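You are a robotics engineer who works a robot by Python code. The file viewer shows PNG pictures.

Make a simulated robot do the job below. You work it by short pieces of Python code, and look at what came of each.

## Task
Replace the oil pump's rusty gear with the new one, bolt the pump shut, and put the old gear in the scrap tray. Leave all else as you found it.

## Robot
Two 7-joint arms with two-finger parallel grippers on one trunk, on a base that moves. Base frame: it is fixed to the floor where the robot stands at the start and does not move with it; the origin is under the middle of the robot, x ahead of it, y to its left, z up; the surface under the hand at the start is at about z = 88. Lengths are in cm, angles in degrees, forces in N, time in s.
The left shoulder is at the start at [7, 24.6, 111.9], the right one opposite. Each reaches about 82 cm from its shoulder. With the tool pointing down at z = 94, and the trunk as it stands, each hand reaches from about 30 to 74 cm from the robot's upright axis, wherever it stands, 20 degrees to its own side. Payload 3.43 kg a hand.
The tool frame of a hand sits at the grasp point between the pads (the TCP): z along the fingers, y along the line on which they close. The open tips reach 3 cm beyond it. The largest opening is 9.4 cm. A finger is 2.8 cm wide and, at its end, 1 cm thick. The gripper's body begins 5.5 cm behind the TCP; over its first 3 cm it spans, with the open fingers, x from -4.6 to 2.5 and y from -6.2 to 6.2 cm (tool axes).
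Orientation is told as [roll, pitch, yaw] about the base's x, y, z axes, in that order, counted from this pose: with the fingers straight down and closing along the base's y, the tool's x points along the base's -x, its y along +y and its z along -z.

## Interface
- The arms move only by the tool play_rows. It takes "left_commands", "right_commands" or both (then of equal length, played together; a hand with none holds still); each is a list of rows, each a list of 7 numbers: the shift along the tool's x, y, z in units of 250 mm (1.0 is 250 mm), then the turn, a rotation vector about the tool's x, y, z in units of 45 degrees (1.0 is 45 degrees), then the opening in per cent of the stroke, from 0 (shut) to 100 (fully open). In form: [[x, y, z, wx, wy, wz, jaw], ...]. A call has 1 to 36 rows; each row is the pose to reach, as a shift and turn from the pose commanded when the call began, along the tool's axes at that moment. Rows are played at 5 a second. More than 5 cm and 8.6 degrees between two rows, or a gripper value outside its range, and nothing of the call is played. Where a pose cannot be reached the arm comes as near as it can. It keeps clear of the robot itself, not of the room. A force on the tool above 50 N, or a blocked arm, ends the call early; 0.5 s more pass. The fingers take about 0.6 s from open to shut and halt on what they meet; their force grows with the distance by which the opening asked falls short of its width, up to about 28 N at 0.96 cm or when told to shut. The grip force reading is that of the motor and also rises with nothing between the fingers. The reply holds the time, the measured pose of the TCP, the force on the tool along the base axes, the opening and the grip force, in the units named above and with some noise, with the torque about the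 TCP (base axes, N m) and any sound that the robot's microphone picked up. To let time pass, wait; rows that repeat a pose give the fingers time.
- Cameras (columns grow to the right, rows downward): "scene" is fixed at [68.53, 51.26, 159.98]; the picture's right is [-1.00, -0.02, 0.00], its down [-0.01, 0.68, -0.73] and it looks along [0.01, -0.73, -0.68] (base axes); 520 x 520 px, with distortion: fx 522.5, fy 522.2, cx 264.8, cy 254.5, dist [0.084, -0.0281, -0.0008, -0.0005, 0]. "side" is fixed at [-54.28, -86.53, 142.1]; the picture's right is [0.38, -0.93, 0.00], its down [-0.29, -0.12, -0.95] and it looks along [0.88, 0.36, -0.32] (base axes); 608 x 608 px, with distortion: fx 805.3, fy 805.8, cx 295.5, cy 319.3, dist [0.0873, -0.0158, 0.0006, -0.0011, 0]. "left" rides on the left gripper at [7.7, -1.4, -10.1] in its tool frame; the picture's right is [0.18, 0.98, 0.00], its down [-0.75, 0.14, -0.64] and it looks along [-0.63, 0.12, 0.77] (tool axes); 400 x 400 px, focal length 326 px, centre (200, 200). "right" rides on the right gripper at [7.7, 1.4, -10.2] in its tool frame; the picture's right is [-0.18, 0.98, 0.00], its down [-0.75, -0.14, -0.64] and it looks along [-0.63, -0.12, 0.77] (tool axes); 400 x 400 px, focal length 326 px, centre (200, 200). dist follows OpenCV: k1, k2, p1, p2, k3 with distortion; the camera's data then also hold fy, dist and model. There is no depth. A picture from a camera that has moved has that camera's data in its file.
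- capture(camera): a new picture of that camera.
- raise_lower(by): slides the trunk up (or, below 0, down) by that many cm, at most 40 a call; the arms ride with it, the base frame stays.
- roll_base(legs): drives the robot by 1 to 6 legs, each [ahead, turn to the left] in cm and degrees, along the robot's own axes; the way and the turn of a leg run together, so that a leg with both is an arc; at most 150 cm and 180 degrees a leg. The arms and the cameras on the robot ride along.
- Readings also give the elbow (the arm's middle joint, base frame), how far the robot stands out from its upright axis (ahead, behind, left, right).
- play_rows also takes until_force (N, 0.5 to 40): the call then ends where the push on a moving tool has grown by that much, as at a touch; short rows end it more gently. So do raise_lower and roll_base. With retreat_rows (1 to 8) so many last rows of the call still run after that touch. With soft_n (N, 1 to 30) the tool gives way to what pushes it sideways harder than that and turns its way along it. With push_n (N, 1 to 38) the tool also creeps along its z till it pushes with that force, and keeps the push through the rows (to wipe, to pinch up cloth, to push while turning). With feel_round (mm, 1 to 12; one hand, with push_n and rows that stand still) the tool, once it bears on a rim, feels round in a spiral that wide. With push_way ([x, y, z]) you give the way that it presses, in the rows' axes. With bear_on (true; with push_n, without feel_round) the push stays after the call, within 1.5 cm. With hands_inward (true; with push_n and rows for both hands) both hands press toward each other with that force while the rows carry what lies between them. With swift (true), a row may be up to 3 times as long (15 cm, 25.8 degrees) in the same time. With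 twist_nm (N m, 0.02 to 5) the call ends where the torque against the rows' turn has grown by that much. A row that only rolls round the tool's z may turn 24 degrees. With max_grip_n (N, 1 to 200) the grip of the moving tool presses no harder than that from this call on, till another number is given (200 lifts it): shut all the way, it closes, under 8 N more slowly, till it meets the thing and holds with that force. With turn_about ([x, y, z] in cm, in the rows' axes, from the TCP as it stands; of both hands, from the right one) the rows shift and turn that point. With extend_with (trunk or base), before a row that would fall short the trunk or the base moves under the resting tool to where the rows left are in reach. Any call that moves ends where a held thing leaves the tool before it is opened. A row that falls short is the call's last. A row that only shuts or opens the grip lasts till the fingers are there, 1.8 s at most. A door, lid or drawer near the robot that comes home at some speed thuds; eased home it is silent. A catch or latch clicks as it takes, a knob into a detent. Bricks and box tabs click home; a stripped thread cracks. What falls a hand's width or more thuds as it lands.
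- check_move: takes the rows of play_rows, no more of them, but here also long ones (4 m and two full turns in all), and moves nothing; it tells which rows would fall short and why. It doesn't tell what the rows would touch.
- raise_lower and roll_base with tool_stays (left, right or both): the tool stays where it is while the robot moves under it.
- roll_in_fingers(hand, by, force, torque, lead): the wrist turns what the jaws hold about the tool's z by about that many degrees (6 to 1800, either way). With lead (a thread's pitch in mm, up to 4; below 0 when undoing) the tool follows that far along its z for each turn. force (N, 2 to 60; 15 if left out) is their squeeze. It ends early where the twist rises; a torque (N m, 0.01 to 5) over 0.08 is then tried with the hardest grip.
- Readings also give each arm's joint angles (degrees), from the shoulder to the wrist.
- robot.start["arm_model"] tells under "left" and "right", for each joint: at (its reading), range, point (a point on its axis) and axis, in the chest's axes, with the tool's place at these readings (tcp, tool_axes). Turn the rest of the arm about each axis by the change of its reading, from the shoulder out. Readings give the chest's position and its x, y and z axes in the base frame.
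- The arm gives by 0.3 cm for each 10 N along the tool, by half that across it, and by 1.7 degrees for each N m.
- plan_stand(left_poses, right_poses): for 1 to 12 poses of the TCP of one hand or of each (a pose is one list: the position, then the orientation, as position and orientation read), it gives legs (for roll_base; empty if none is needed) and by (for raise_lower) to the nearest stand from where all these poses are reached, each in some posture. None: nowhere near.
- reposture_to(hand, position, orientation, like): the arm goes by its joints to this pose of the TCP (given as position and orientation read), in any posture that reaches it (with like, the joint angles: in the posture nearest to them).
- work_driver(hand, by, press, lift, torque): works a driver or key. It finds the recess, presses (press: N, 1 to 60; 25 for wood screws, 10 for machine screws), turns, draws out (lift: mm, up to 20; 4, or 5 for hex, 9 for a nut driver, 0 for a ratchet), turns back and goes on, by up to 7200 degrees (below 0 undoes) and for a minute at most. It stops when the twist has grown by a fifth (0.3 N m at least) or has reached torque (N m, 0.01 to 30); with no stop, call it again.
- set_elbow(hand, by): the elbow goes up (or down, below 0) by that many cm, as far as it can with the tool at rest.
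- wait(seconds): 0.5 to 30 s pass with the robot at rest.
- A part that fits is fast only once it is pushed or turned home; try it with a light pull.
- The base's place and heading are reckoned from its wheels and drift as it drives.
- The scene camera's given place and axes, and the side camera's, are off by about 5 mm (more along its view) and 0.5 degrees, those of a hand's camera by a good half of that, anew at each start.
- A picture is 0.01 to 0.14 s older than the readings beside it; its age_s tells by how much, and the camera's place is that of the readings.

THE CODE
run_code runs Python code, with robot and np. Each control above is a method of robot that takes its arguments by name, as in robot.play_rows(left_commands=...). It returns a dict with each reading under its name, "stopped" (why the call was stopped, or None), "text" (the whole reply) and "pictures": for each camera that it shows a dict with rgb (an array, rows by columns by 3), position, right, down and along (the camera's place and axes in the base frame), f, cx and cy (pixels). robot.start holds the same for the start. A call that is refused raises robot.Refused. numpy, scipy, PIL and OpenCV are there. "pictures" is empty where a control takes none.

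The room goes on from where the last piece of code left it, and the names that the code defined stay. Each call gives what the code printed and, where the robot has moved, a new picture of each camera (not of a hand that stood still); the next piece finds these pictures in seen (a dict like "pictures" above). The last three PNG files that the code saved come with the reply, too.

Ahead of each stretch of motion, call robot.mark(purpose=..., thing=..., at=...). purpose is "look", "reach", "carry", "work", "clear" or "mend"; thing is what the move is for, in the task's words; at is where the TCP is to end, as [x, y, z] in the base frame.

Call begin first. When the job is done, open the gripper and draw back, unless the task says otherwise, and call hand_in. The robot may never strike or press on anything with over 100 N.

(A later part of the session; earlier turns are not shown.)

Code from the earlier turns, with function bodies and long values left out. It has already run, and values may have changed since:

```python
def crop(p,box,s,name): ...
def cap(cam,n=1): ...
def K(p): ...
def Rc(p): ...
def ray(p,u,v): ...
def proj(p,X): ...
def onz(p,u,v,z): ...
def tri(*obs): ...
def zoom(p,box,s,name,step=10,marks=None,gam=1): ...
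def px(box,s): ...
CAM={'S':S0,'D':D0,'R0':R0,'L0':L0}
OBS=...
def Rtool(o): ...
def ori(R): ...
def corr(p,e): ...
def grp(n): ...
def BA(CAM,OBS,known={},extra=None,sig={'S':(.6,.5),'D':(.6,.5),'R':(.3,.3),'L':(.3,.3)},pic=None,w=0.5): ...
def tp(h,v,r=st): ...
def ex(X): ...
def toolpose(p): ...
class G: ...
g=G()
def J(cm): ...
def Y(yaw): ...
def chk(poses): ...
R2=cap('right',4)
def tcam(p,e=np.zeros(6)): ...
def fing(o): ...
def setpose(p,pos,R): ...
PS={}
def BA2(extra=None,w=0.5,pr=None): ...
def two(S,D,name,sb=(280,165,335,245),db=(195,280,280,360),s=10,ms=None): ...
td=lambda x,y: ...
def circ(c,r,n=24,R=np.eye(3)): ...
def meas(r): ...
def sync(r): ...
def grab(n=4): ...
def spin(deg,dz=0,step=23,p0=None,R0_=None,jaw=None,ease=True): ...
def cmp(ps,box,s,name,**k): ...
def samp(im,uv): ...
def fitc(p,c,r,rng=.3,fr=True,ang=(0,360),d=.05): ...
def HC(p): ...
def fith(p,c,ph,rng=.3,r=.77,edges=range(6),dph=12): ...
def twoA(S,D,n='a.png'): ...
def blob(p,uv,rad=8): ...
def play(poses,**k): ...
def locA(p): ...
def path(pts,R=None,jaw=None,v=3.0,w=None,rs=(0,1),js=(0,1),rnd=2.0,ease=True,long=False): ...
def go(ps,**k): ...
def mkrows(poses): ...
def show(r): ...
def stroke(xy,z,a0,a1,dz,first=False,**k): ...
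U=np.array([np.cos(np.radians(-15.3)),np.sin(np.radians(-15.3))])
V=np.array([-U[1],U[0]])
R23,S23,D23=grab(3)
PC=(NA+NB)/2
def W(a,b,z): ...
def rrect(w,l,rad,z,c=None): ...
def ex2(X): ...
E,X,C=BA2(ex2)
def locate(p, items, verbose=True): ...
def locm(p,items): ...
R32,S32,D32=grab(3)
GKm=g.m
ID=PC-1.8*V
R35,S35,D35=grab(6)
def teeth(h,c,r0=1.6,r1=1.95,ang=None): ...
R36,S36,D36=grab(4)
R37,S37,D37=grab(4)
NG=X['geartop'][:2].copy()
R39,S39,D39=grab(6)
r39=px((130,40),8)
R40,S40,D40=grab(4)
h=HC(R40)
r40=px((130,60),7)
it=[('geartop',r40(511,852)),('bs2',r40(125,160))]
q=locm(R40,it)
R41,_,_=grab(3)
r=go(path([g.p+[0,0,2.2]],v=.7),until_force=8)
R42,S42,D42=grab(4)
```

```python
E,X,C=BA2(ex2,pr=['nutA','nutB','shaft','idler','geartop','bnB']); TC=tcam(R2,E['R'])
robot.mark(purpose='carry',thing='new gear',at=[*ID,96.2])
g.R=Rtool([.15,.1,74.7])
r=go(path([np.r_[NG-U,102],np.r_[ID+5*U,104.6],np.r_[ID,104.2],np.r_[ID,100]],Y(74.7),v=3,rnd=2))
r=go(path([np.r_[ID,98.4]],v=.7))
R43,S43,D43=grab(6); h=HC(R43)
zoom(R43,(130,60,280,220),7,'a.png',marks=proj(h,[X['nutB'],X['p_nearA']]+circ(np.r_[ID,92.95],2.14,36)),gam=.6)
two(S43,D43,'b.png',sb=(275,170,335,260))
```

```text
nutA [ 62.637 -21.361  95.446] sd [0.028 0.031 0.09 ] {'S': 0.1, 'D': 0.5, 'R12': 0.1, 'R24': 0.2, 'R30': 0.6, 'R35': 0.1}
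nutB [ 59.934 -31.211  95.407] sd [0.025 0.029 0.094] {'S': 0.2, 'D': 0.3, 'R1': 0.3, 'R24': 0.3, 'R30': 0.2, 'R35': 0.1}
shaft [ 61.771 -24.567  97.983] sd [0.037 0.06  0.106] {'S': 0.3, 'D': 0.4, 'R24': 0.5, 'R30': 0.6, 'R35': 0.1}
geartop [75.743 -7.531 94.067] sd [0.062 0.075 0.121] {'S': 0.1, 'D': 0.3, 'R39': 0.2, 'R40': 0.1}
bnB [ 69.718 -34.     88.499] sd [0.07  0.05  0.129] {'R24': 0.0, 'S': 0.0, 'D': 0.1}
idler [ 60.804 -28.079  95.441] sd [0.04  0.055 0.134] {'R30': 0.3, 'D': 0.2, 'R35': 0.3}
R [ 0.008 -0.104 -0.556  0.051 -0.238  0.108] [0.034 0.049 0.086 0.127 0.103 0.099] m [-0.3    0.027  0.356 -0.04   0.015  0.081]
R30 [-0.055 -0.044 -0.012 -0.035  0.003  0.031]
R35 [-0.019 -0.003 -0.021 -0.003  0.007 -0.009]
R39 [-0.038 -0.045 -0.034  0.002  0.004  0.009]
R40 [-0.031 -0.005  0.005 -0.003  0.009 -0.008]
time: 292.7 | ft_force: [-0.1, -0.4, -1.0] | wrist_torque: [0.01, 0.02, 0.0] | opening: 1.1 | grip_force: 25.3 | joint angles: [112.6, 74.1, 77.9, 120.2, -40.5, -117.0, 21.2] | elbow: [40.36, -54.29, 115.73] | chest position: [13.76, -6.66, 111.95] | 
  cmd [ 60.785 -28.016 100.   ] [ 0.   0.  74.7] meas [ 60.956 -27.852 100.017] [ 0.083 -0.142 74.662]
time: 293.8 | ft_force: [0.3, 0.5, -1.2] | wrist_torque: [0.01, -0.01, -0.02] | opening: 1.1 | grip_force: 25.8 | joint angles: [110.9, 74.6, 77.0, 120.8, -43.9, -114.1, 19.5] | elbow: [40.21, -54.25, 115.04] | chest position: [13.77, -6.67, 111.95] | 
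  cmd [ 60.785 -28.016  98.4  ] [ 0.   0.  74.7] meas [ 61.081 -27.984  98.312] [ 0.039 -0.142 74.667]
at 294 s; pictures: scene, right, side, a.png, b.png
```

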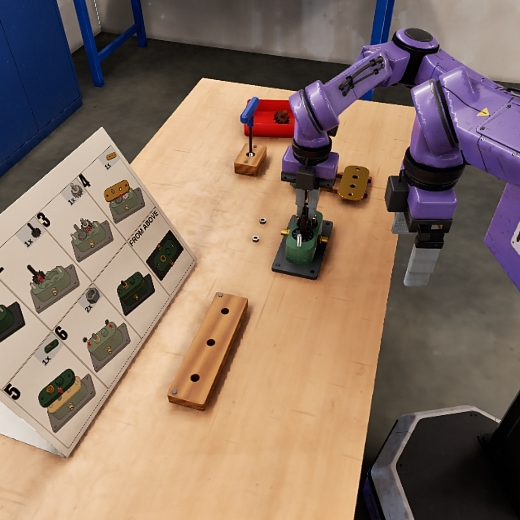

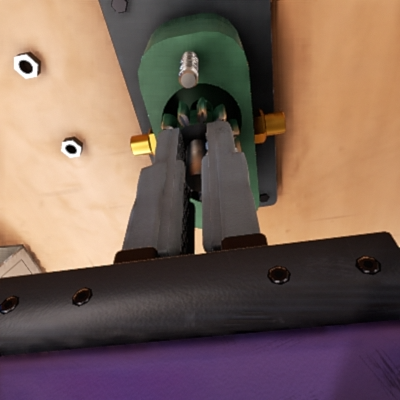

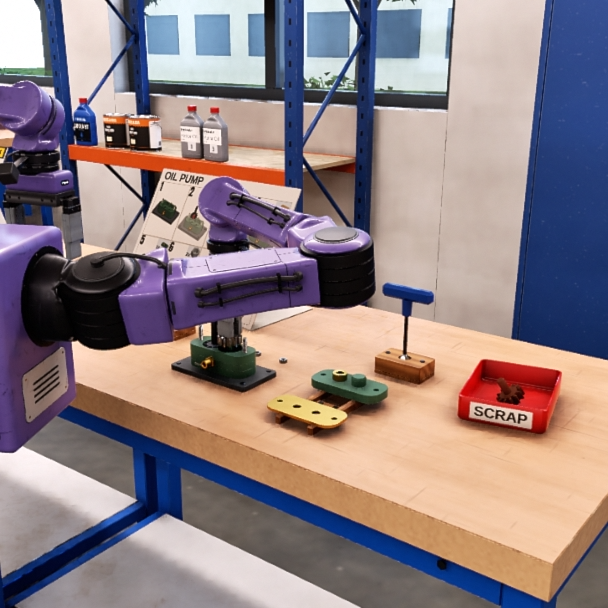

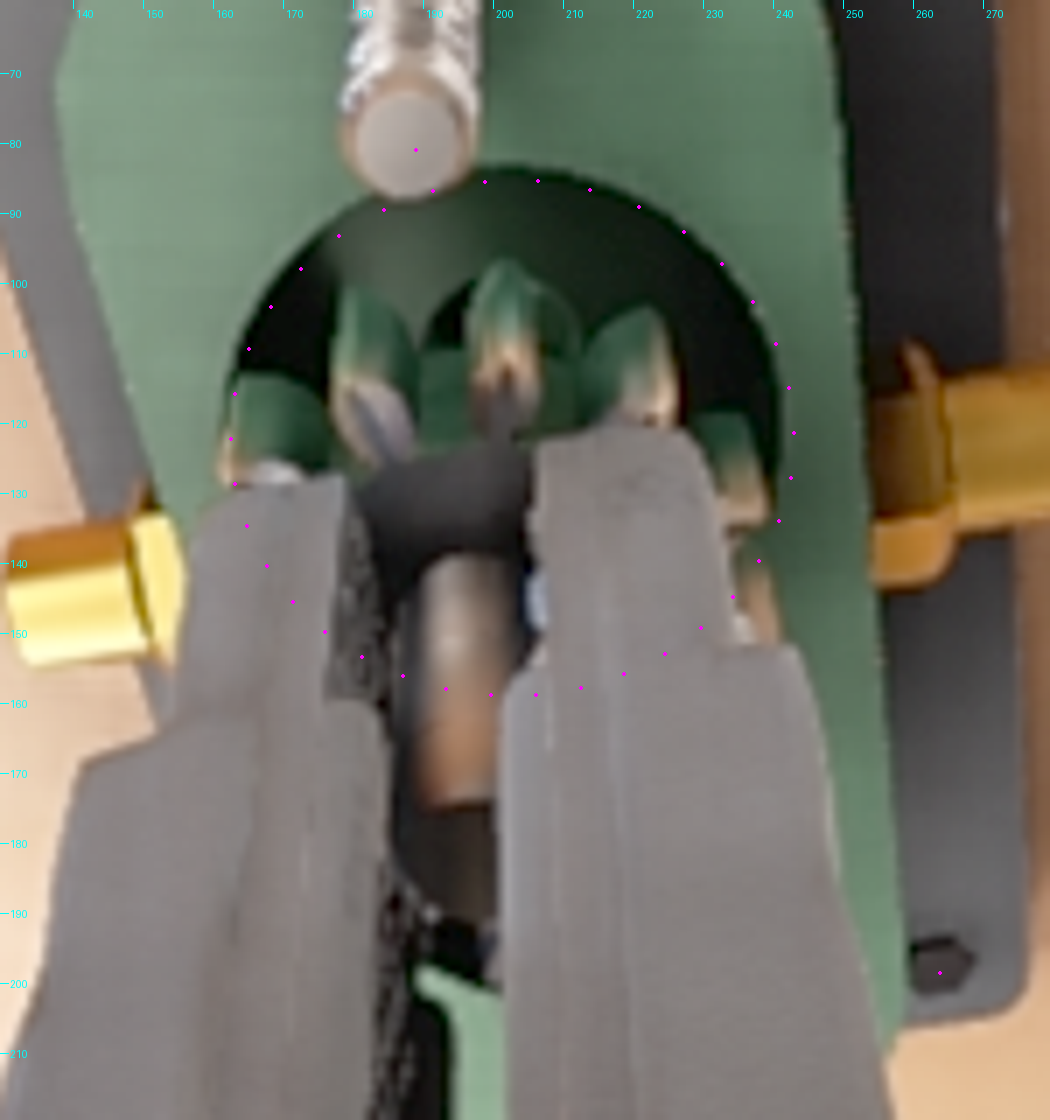

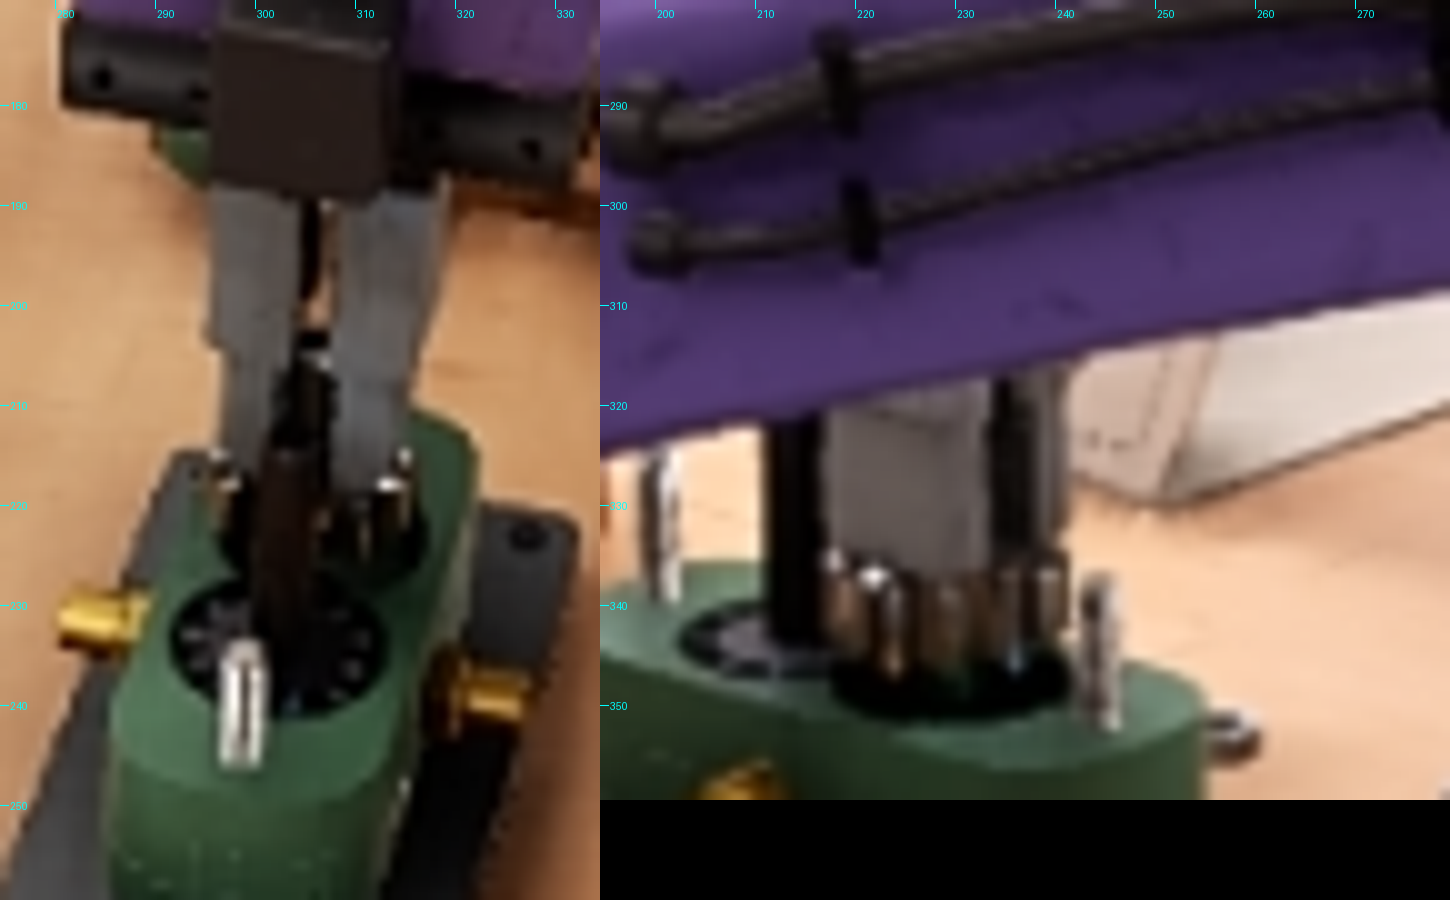

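```python
q=locm(R43,[('nutB',r40(408,140)),('p_nearA',r40(942,966))])
q36=locm(R36,[('nutB',px((110,20),4)(281,343)),('p_nearA',px((110,20),4)(621,791))])
h41=HC(R41); q41=locm(R41,[('bs2',tuple(proj(h41,fitc(h41,X['bs2']-[0,0,.05],.42)[0])[0]+[0,.3]))])
print('pocket',fitc(h,np.r_[ID,93.0],2.14,ang=(170,350))[0]+q-R43['tp'],fitc(HC(R37),np.r_[ID,93.0],2.14,ang=(160,360)),fitc(HC(R37),np.r_[ID,91.5],.62))
def tz(u,v,z): return onz(TC,u,v,z)
zo=q36[2]-92.95; zn=q41[2]-91.57
print(zo,zn)
print('old',tz(195,118.2,zo),tz(201.4,92.5,zo+1.4),tz(196,184.5,zo-2.5))
print('new',tz(195,123.6,zn),tz(202,96.8,zn+1.4),tz(196,190,zn-2.5))
cmp([R36,R43],(170,88,225,198),10,'a.png',gam=.5,step=5)
```

```text
locate [ 61.08  -27.91   98.316] d [-0.002  0.074  0.004] res [ 0.351 -0.178 -0.65   0.397]
locate [ 60.744 -28.007  96.335] d [-0.033 -0.015 -0.009] res [ 0.27  -0.183 -0.53   0.332]
locate [75.755 -7.473 94.7  ] d [ 0.041 -0.011  0.002] res [-0.021  0.006]
pocket [ 60.804 -28.075  93.004] (array([ 60.734, -28.086,  93.   ]), np.float64(2.1097275766063284), np.float64(9.453446329869815)) (array([ 60.731, -28.119,  91.5  ]), np.float64(0.6080797127517924), np.float64(8.001175935788408))
3.3849017746840957 3.129769205204724
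old [1.523 0.137 3.385] [2.109 0.55  4.785] [-0.381 -0.159  0.885]
new [1.383 0.113 3.13 ] [1.999 0.557 4.53 ] [-0.486 -0.178  0.63 ]
at 294 s; pictures: a.png
```

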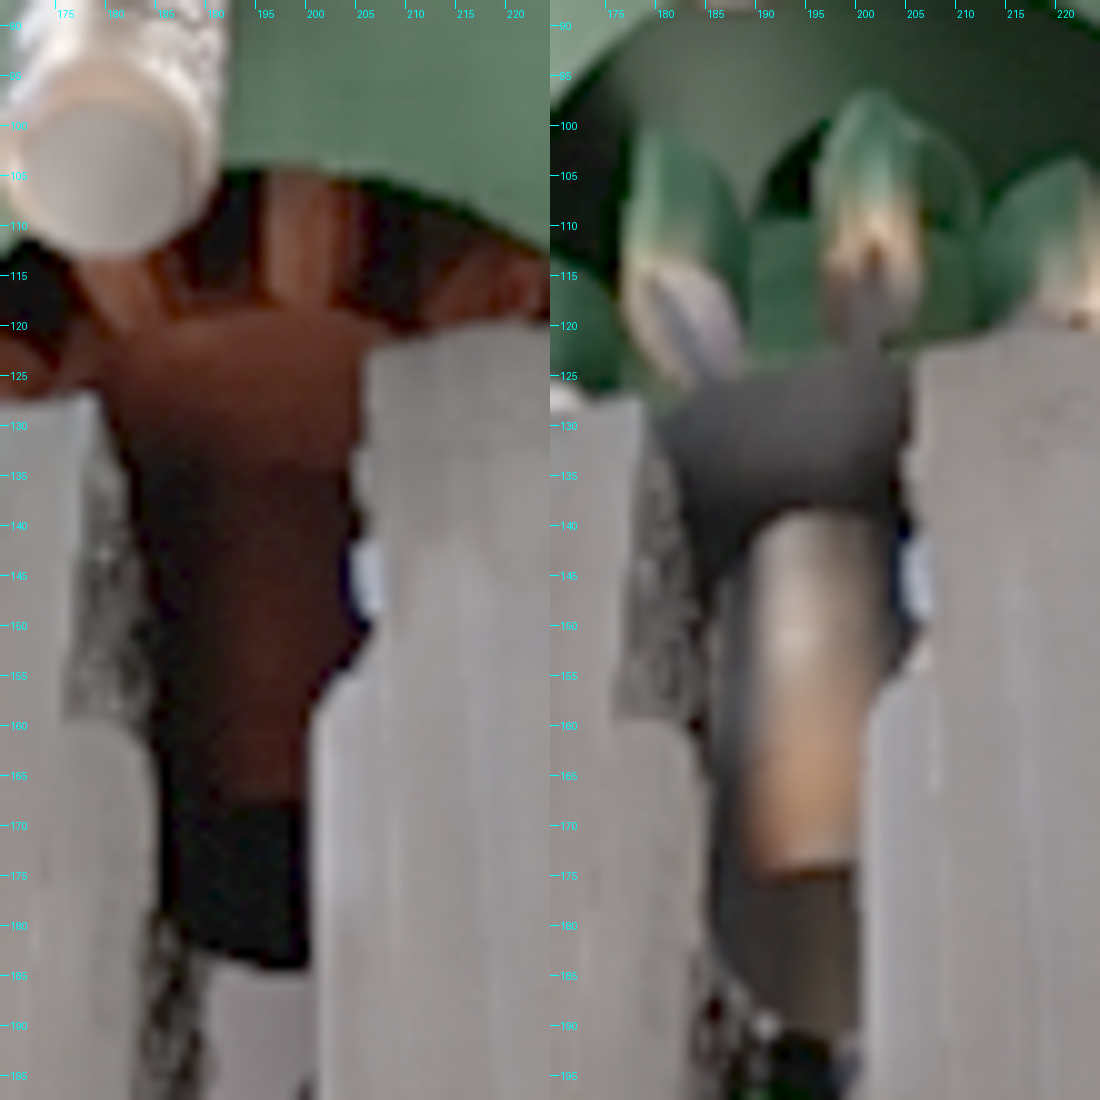

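```python
IT=np.array([60.78,-28.11]); g.p=np.r_[q[:2],98.35]; g.R=Rtool([.04,-.14,74.67])
robot.mark(purpose='carry',thing='new gear',at=[*IT,96.1])
r=go([(np.r_[IT,z],Y(74.7),g.jaw) for z in (98.2,97.95,97.7,97.45,97.2,96.9,96.6,96.3,96.1,95.9,95.7)],until_force=5)
R44,S44,D44=grab(6); h=HC(R44)
zoom(R44,(130,60,280,230),7,'a.png',marks=proj(h,[X['nutB'],X['p_nearA']]+circ(np.r_[60.8,-28.07,93],2.12,36)),gam=.6)
two(S44,D44,'b.png',sb=(275,170,335,260))
```

```text
time: 296.3 | ft_force: [-0.4, 0.7, 3.2] | wrist_torque: [-0.05, 0.04, -0.01] | opening: 1.1 | grip_force: 25.7 | joint angles: [108.8, 75.7, 75.4, 122.0, -48.6, -110.2, 17.5] | elbow: [39.9, -54.52, 114.56] | chest position: [13.71, -6.64, 111.96] | 
  cmd [ 60.78 -28.11  95.7 ] [ 0.   0.  74.7] meas [ 60.815 -28.217  96.06 ] [-0.041 -0.023 74.657]
at 296 s; pictures: scene, right, side, a.png, b.png
```

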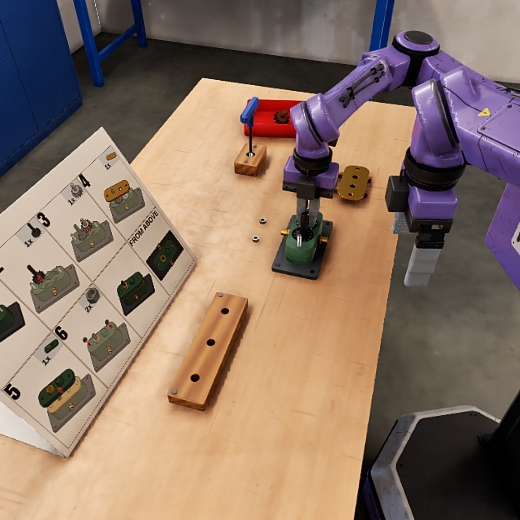

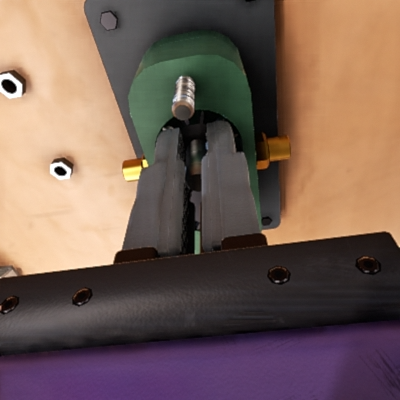

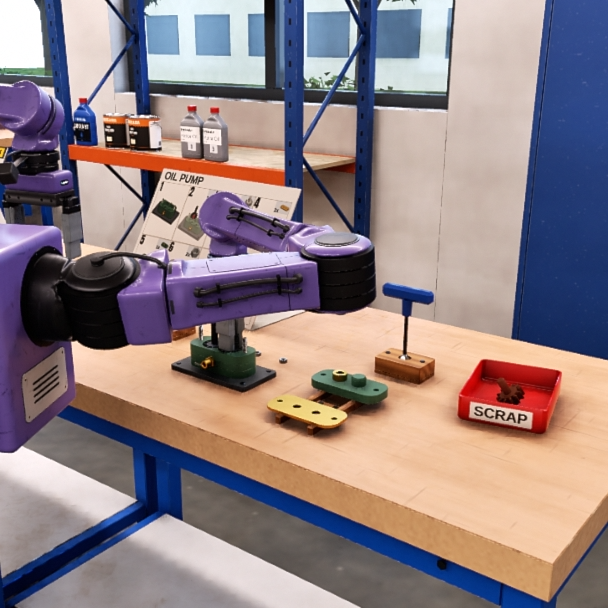

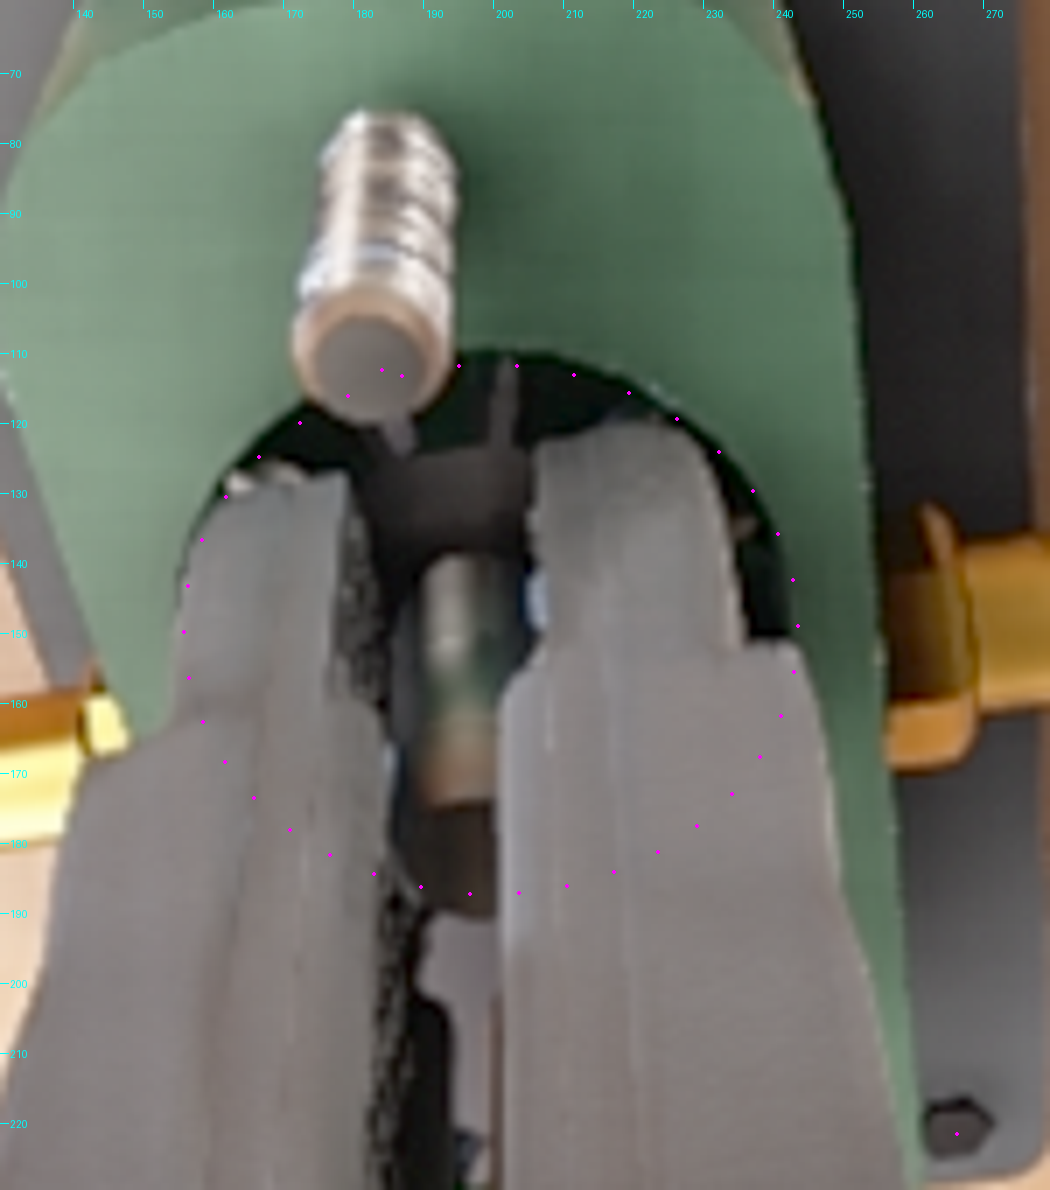

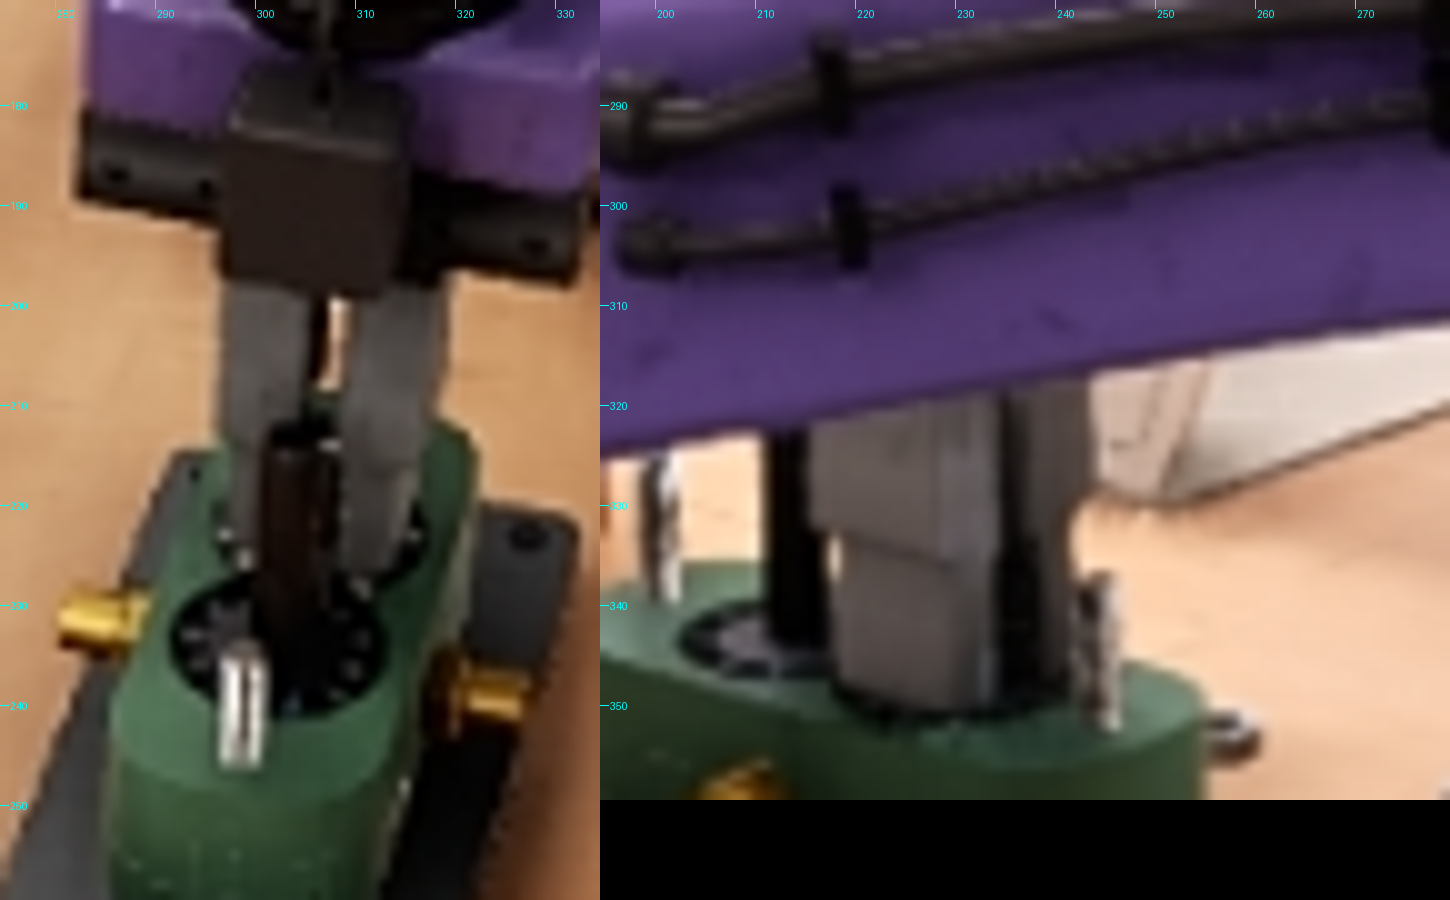

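```python
g.p=np.r_[IT,95.85]
robot.mark(purpose='clear',thing='new gear',at=[*IT,100])
r=go([(np.r_[IT,96.05],g.R,g.jaw),(np.r_[IT,96.05],g.R,J(2.2))]); 
r=go(path([np.r_[IT,100]],jaw=J(4.6),v=2,js=(.2,.9)))
R45,S45,D45=grab(6); cmp([R35,R45],(140,50,260,240),6,'a.png',gam=.6)
robot.mark(purpose='reach',thing='pump gasket',at=[*GKm[0][:2],91.85])
GKp=GKm[0][:2]+.25*V
r=go(path([np.r_[IT-.5*V,103],np.r_[GKp,100],np.r_[GKp,94.5]],Y(74.65),J(7),v=3,rnd=2.5,js=(.2,.7)))
R46,S46,D46=grab(4); h=HC(R46)
zoom(R46,(80,0,330,250),4,'b.png',marks=proj(h,list(rrect(2.9,6.3,1.8,89.6,GKp))))
cmp([D32,D46],(185,310,265,365),9,'c.png')
```

```text
time: 297.3 | ft_force: [-0.2, 0.3, -0.3] | wrist_torque: [-0.01, 0.0, 0.01] | opening: 2.21 | grip_force: 0.1 | joint angles: [108.8, 75.8, 75.3, 122.2, -48.6, -110.3, 17.6] | elbow: [39.9, -54.52, 114.56] | chest position: [13.74, -6.66, 111.95] | 
  cmd [ 60.78 -28.11  96.05] [ 0.   0.  74.7] meas [ 60.759 -28.205  96.071] [-0.088 -0.016 74.673]
time: 298.1 | ft_force: [0.3, -0.9, -0.1] | wrist_torque: [0.02, -0.03, -0.02] | opening: 4.61 | grip_force: 0.0 | joint angles: [114.4, 75.4, 76.2, 121.3, -40.5, -117.0, 21.0] | elbow: [39.39, -54.5, 115.46] | chest position: [13.75, -6.65, 111.95] | 
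  cmd [ 60.78 -28.11 100.  ] [ 0.   0.  74.7] meas [ 60.546 -28.239 100.01 ] [-0.02  -0.075 74.686]
time: 301.1 | ft_force: [0.1, 0.0, 0.6] | wrist_torque: [0.01, -0.01, 0.03] | opening: 6.96 | grip_force: 0.1 | joint angles: [124.0, 125.7, 69.6, 135.8, -43.7, -140.4, 2.3] | elbow: [18.89, -56.26, 102.8] | chest position: [13.77, -6.75, 111.77] | 
  cmd [ 49.033 -46.521  94.5  ] [ 0.    0.   74.65] meas [ 49.069 -46.527  94.352] [-0.245  0.059 74.996]
at 301 s; pictures: scene, right, side, a.png, b.png, c.png
```

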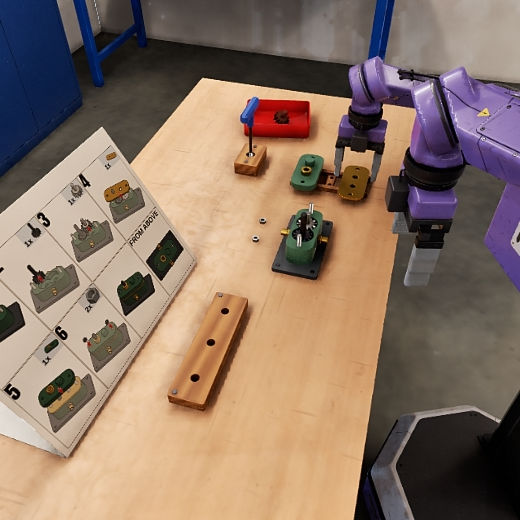

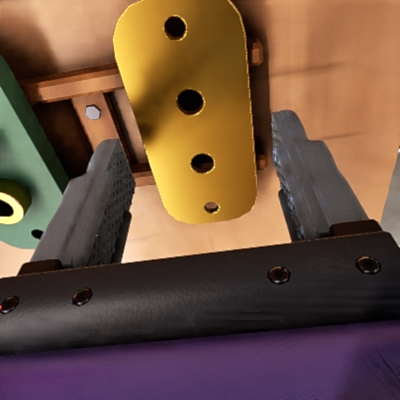

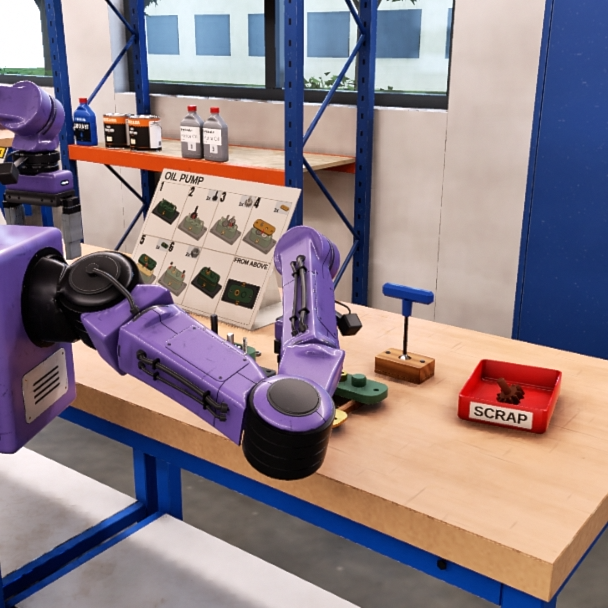

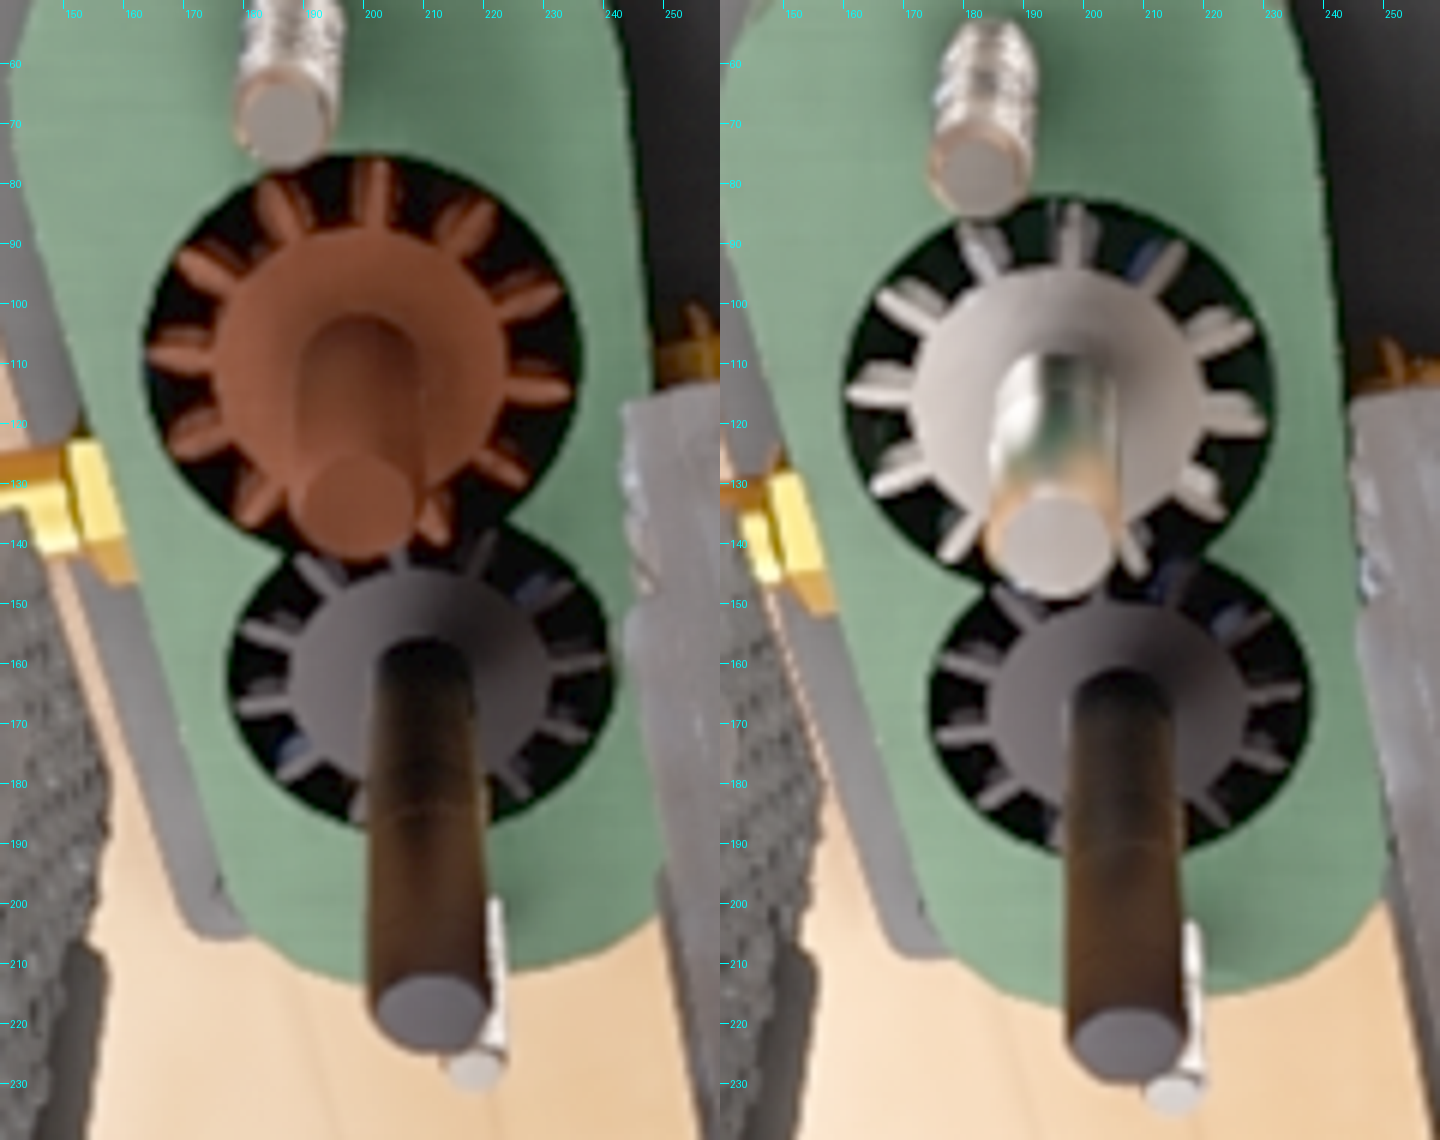

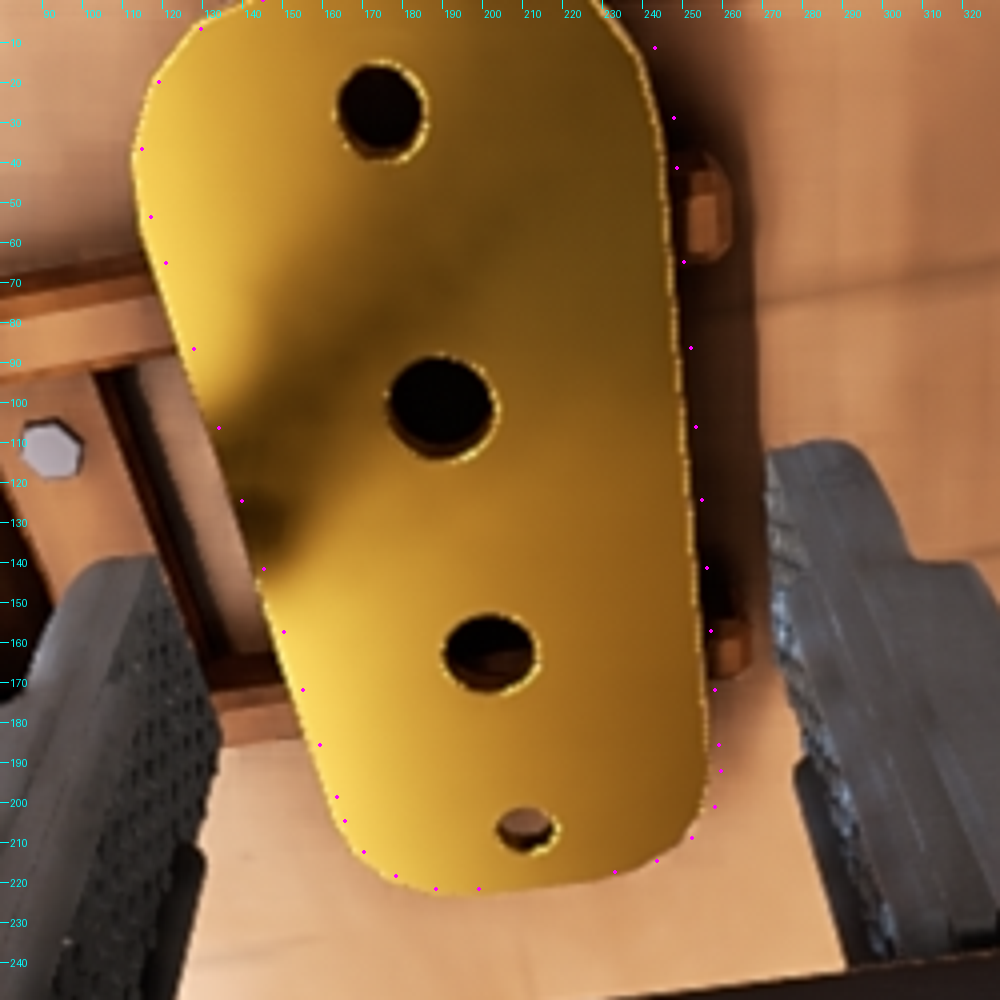

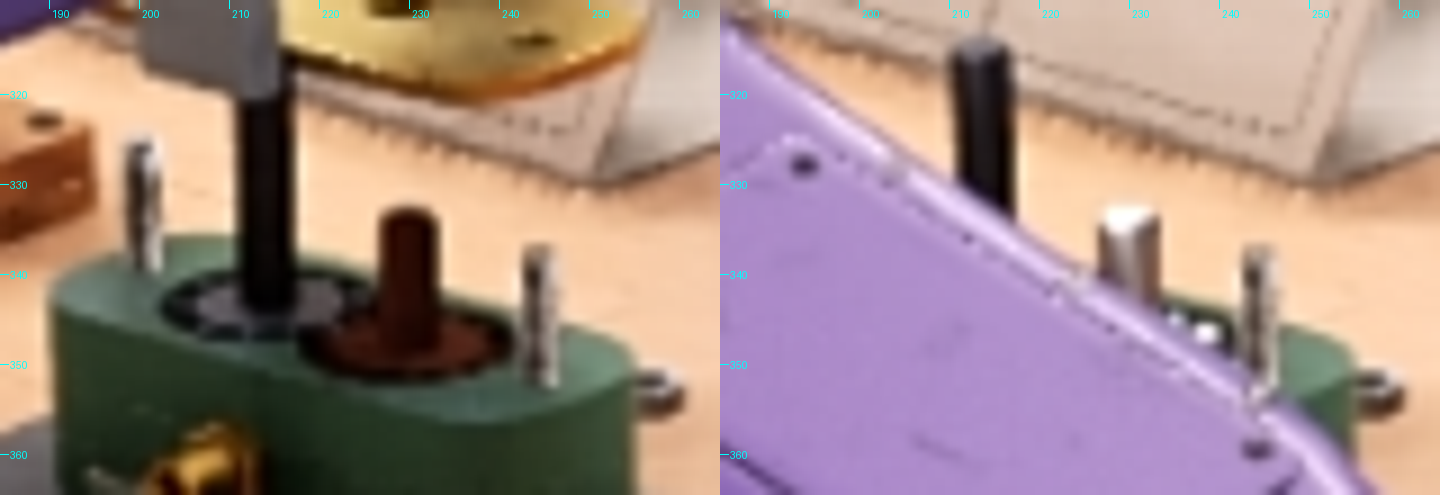

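```python
robot.mark(purpose='reach',thing='pump gasket',at=[*GKp,91.85])
r=go(path([np.r_[GKp+.1*U,91.93]],Y(74.6),J(6.7),v=1.3),until_force=6); assert not r['stopped']
r=go([(g.p.copy(),g.R,J(5.1))])
R47,_,_=grab(4)
robot.mark(purpose='carry',thing='pump gasket',at=[*PC,95.55])
r=go(path([np.r_[g.p[:2],100.5],np.r_[PC-4*V-2*U,103],np.r_[PC,102.9],np.r_[PC,101.9]],Y(74.6),v=2.8,rnd=2.5))
r=go(path([np.r_[PC,101.1]],v=.4))
R48,S48,D48=grab(6); h=HC(R48)
cmp([R32,R47,R48],(150,25,240,255),5,'a.png')
zoom(R48,(0,0,300,260),4,'c.png',marks=proj(h,[X['bnB'],X['shaft'],X['idler'],X['nutB'],X['p_farB']]))
two(S48,D48,'b.png',sb=(275,170,335,260),db=(180,280,270,370),s=9)
```

```text
time: 302.6 | ft_force: [-0.2, -0.6, 0.3] | wrist_torque: [0.03, 0.02, -0.03] | opening: 6.66 | grip_force: 0.0 | joint angles: [126.5, 128.4, 63.5, 136.0, -50.8, -137.7, -1.3] | elbow: [18.07, -55.49, 101.12] | chest position: [13.77, -6.76, 111.78] | 
  cmd [ 49.13  -46.548  91.93 ] [ 0.   0.  74.6] meas [ 49.01  -46.555  91.871] [-0.137 -0.073 75.028]
time: 303.2 | ft_force: [-1.2, -0.1, 0.0] | mean force: [-0.06, 0.07, 0.14] | wrist_torque: [-0.07, 0.0, -0.01] | opening: 5.78 | grip_force: 20.5 | joint angles: [126.6, 128.5, 63.4, 136.0, -51.0, -137.6, -1.4] | elbow: [18.18, -55.62, 101.32] | chest position: [13.76, -6.74, 111.77] | 
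  cmd [ 49.13  -46.548  91.93 ] [ 0.   0.  74.6] meas [ 49.004 -46.55   91.869] [-0.24  -0.094 75.033]
time: 306.4 | ft_force: [-0.3, 0.2, -2.8] | wrist_torque: [0.01, 0.02, 0.0] | opening: 5.8 | grip_force: 16.6 | joint angles: [110.3, 71.2, 83.5, 119.1, -36.7, -121.0, 25.6] | elbow: [41.68, -53.67, 115.53] | chest position: [13.8, -6.78, 111.77] | 
  cmd [ 61.26 -26.28 101.9 ] [ 0.   0.  74.6] meas [ 61.019 -26.382 101.916] [-0.175 -0.072 74.987]
time: 307.7 | ft_force: [0.1, -0.5, -2.8] | wrist_torque: [-0.02, 0.03, 0.04] | opening: 5.8 | grip_force: 17.2 | joint angles: [109.2, 71.3, 83.1, 119.4, -38.8, -119.3, 24.5] | elbow: [41.88, -53.29, 115.42] | chest position: [13.8, -6.77, 111.77] | 
  cmd [ 61.26 -26.28 101.1 ] [ 0.   0.  74.6] meas [ 61.141 -26.337 100.928] [-0.289 -0.073 74.964]
at 308 s; pictures: scene, right, side, a.png, c.png, b.png
```

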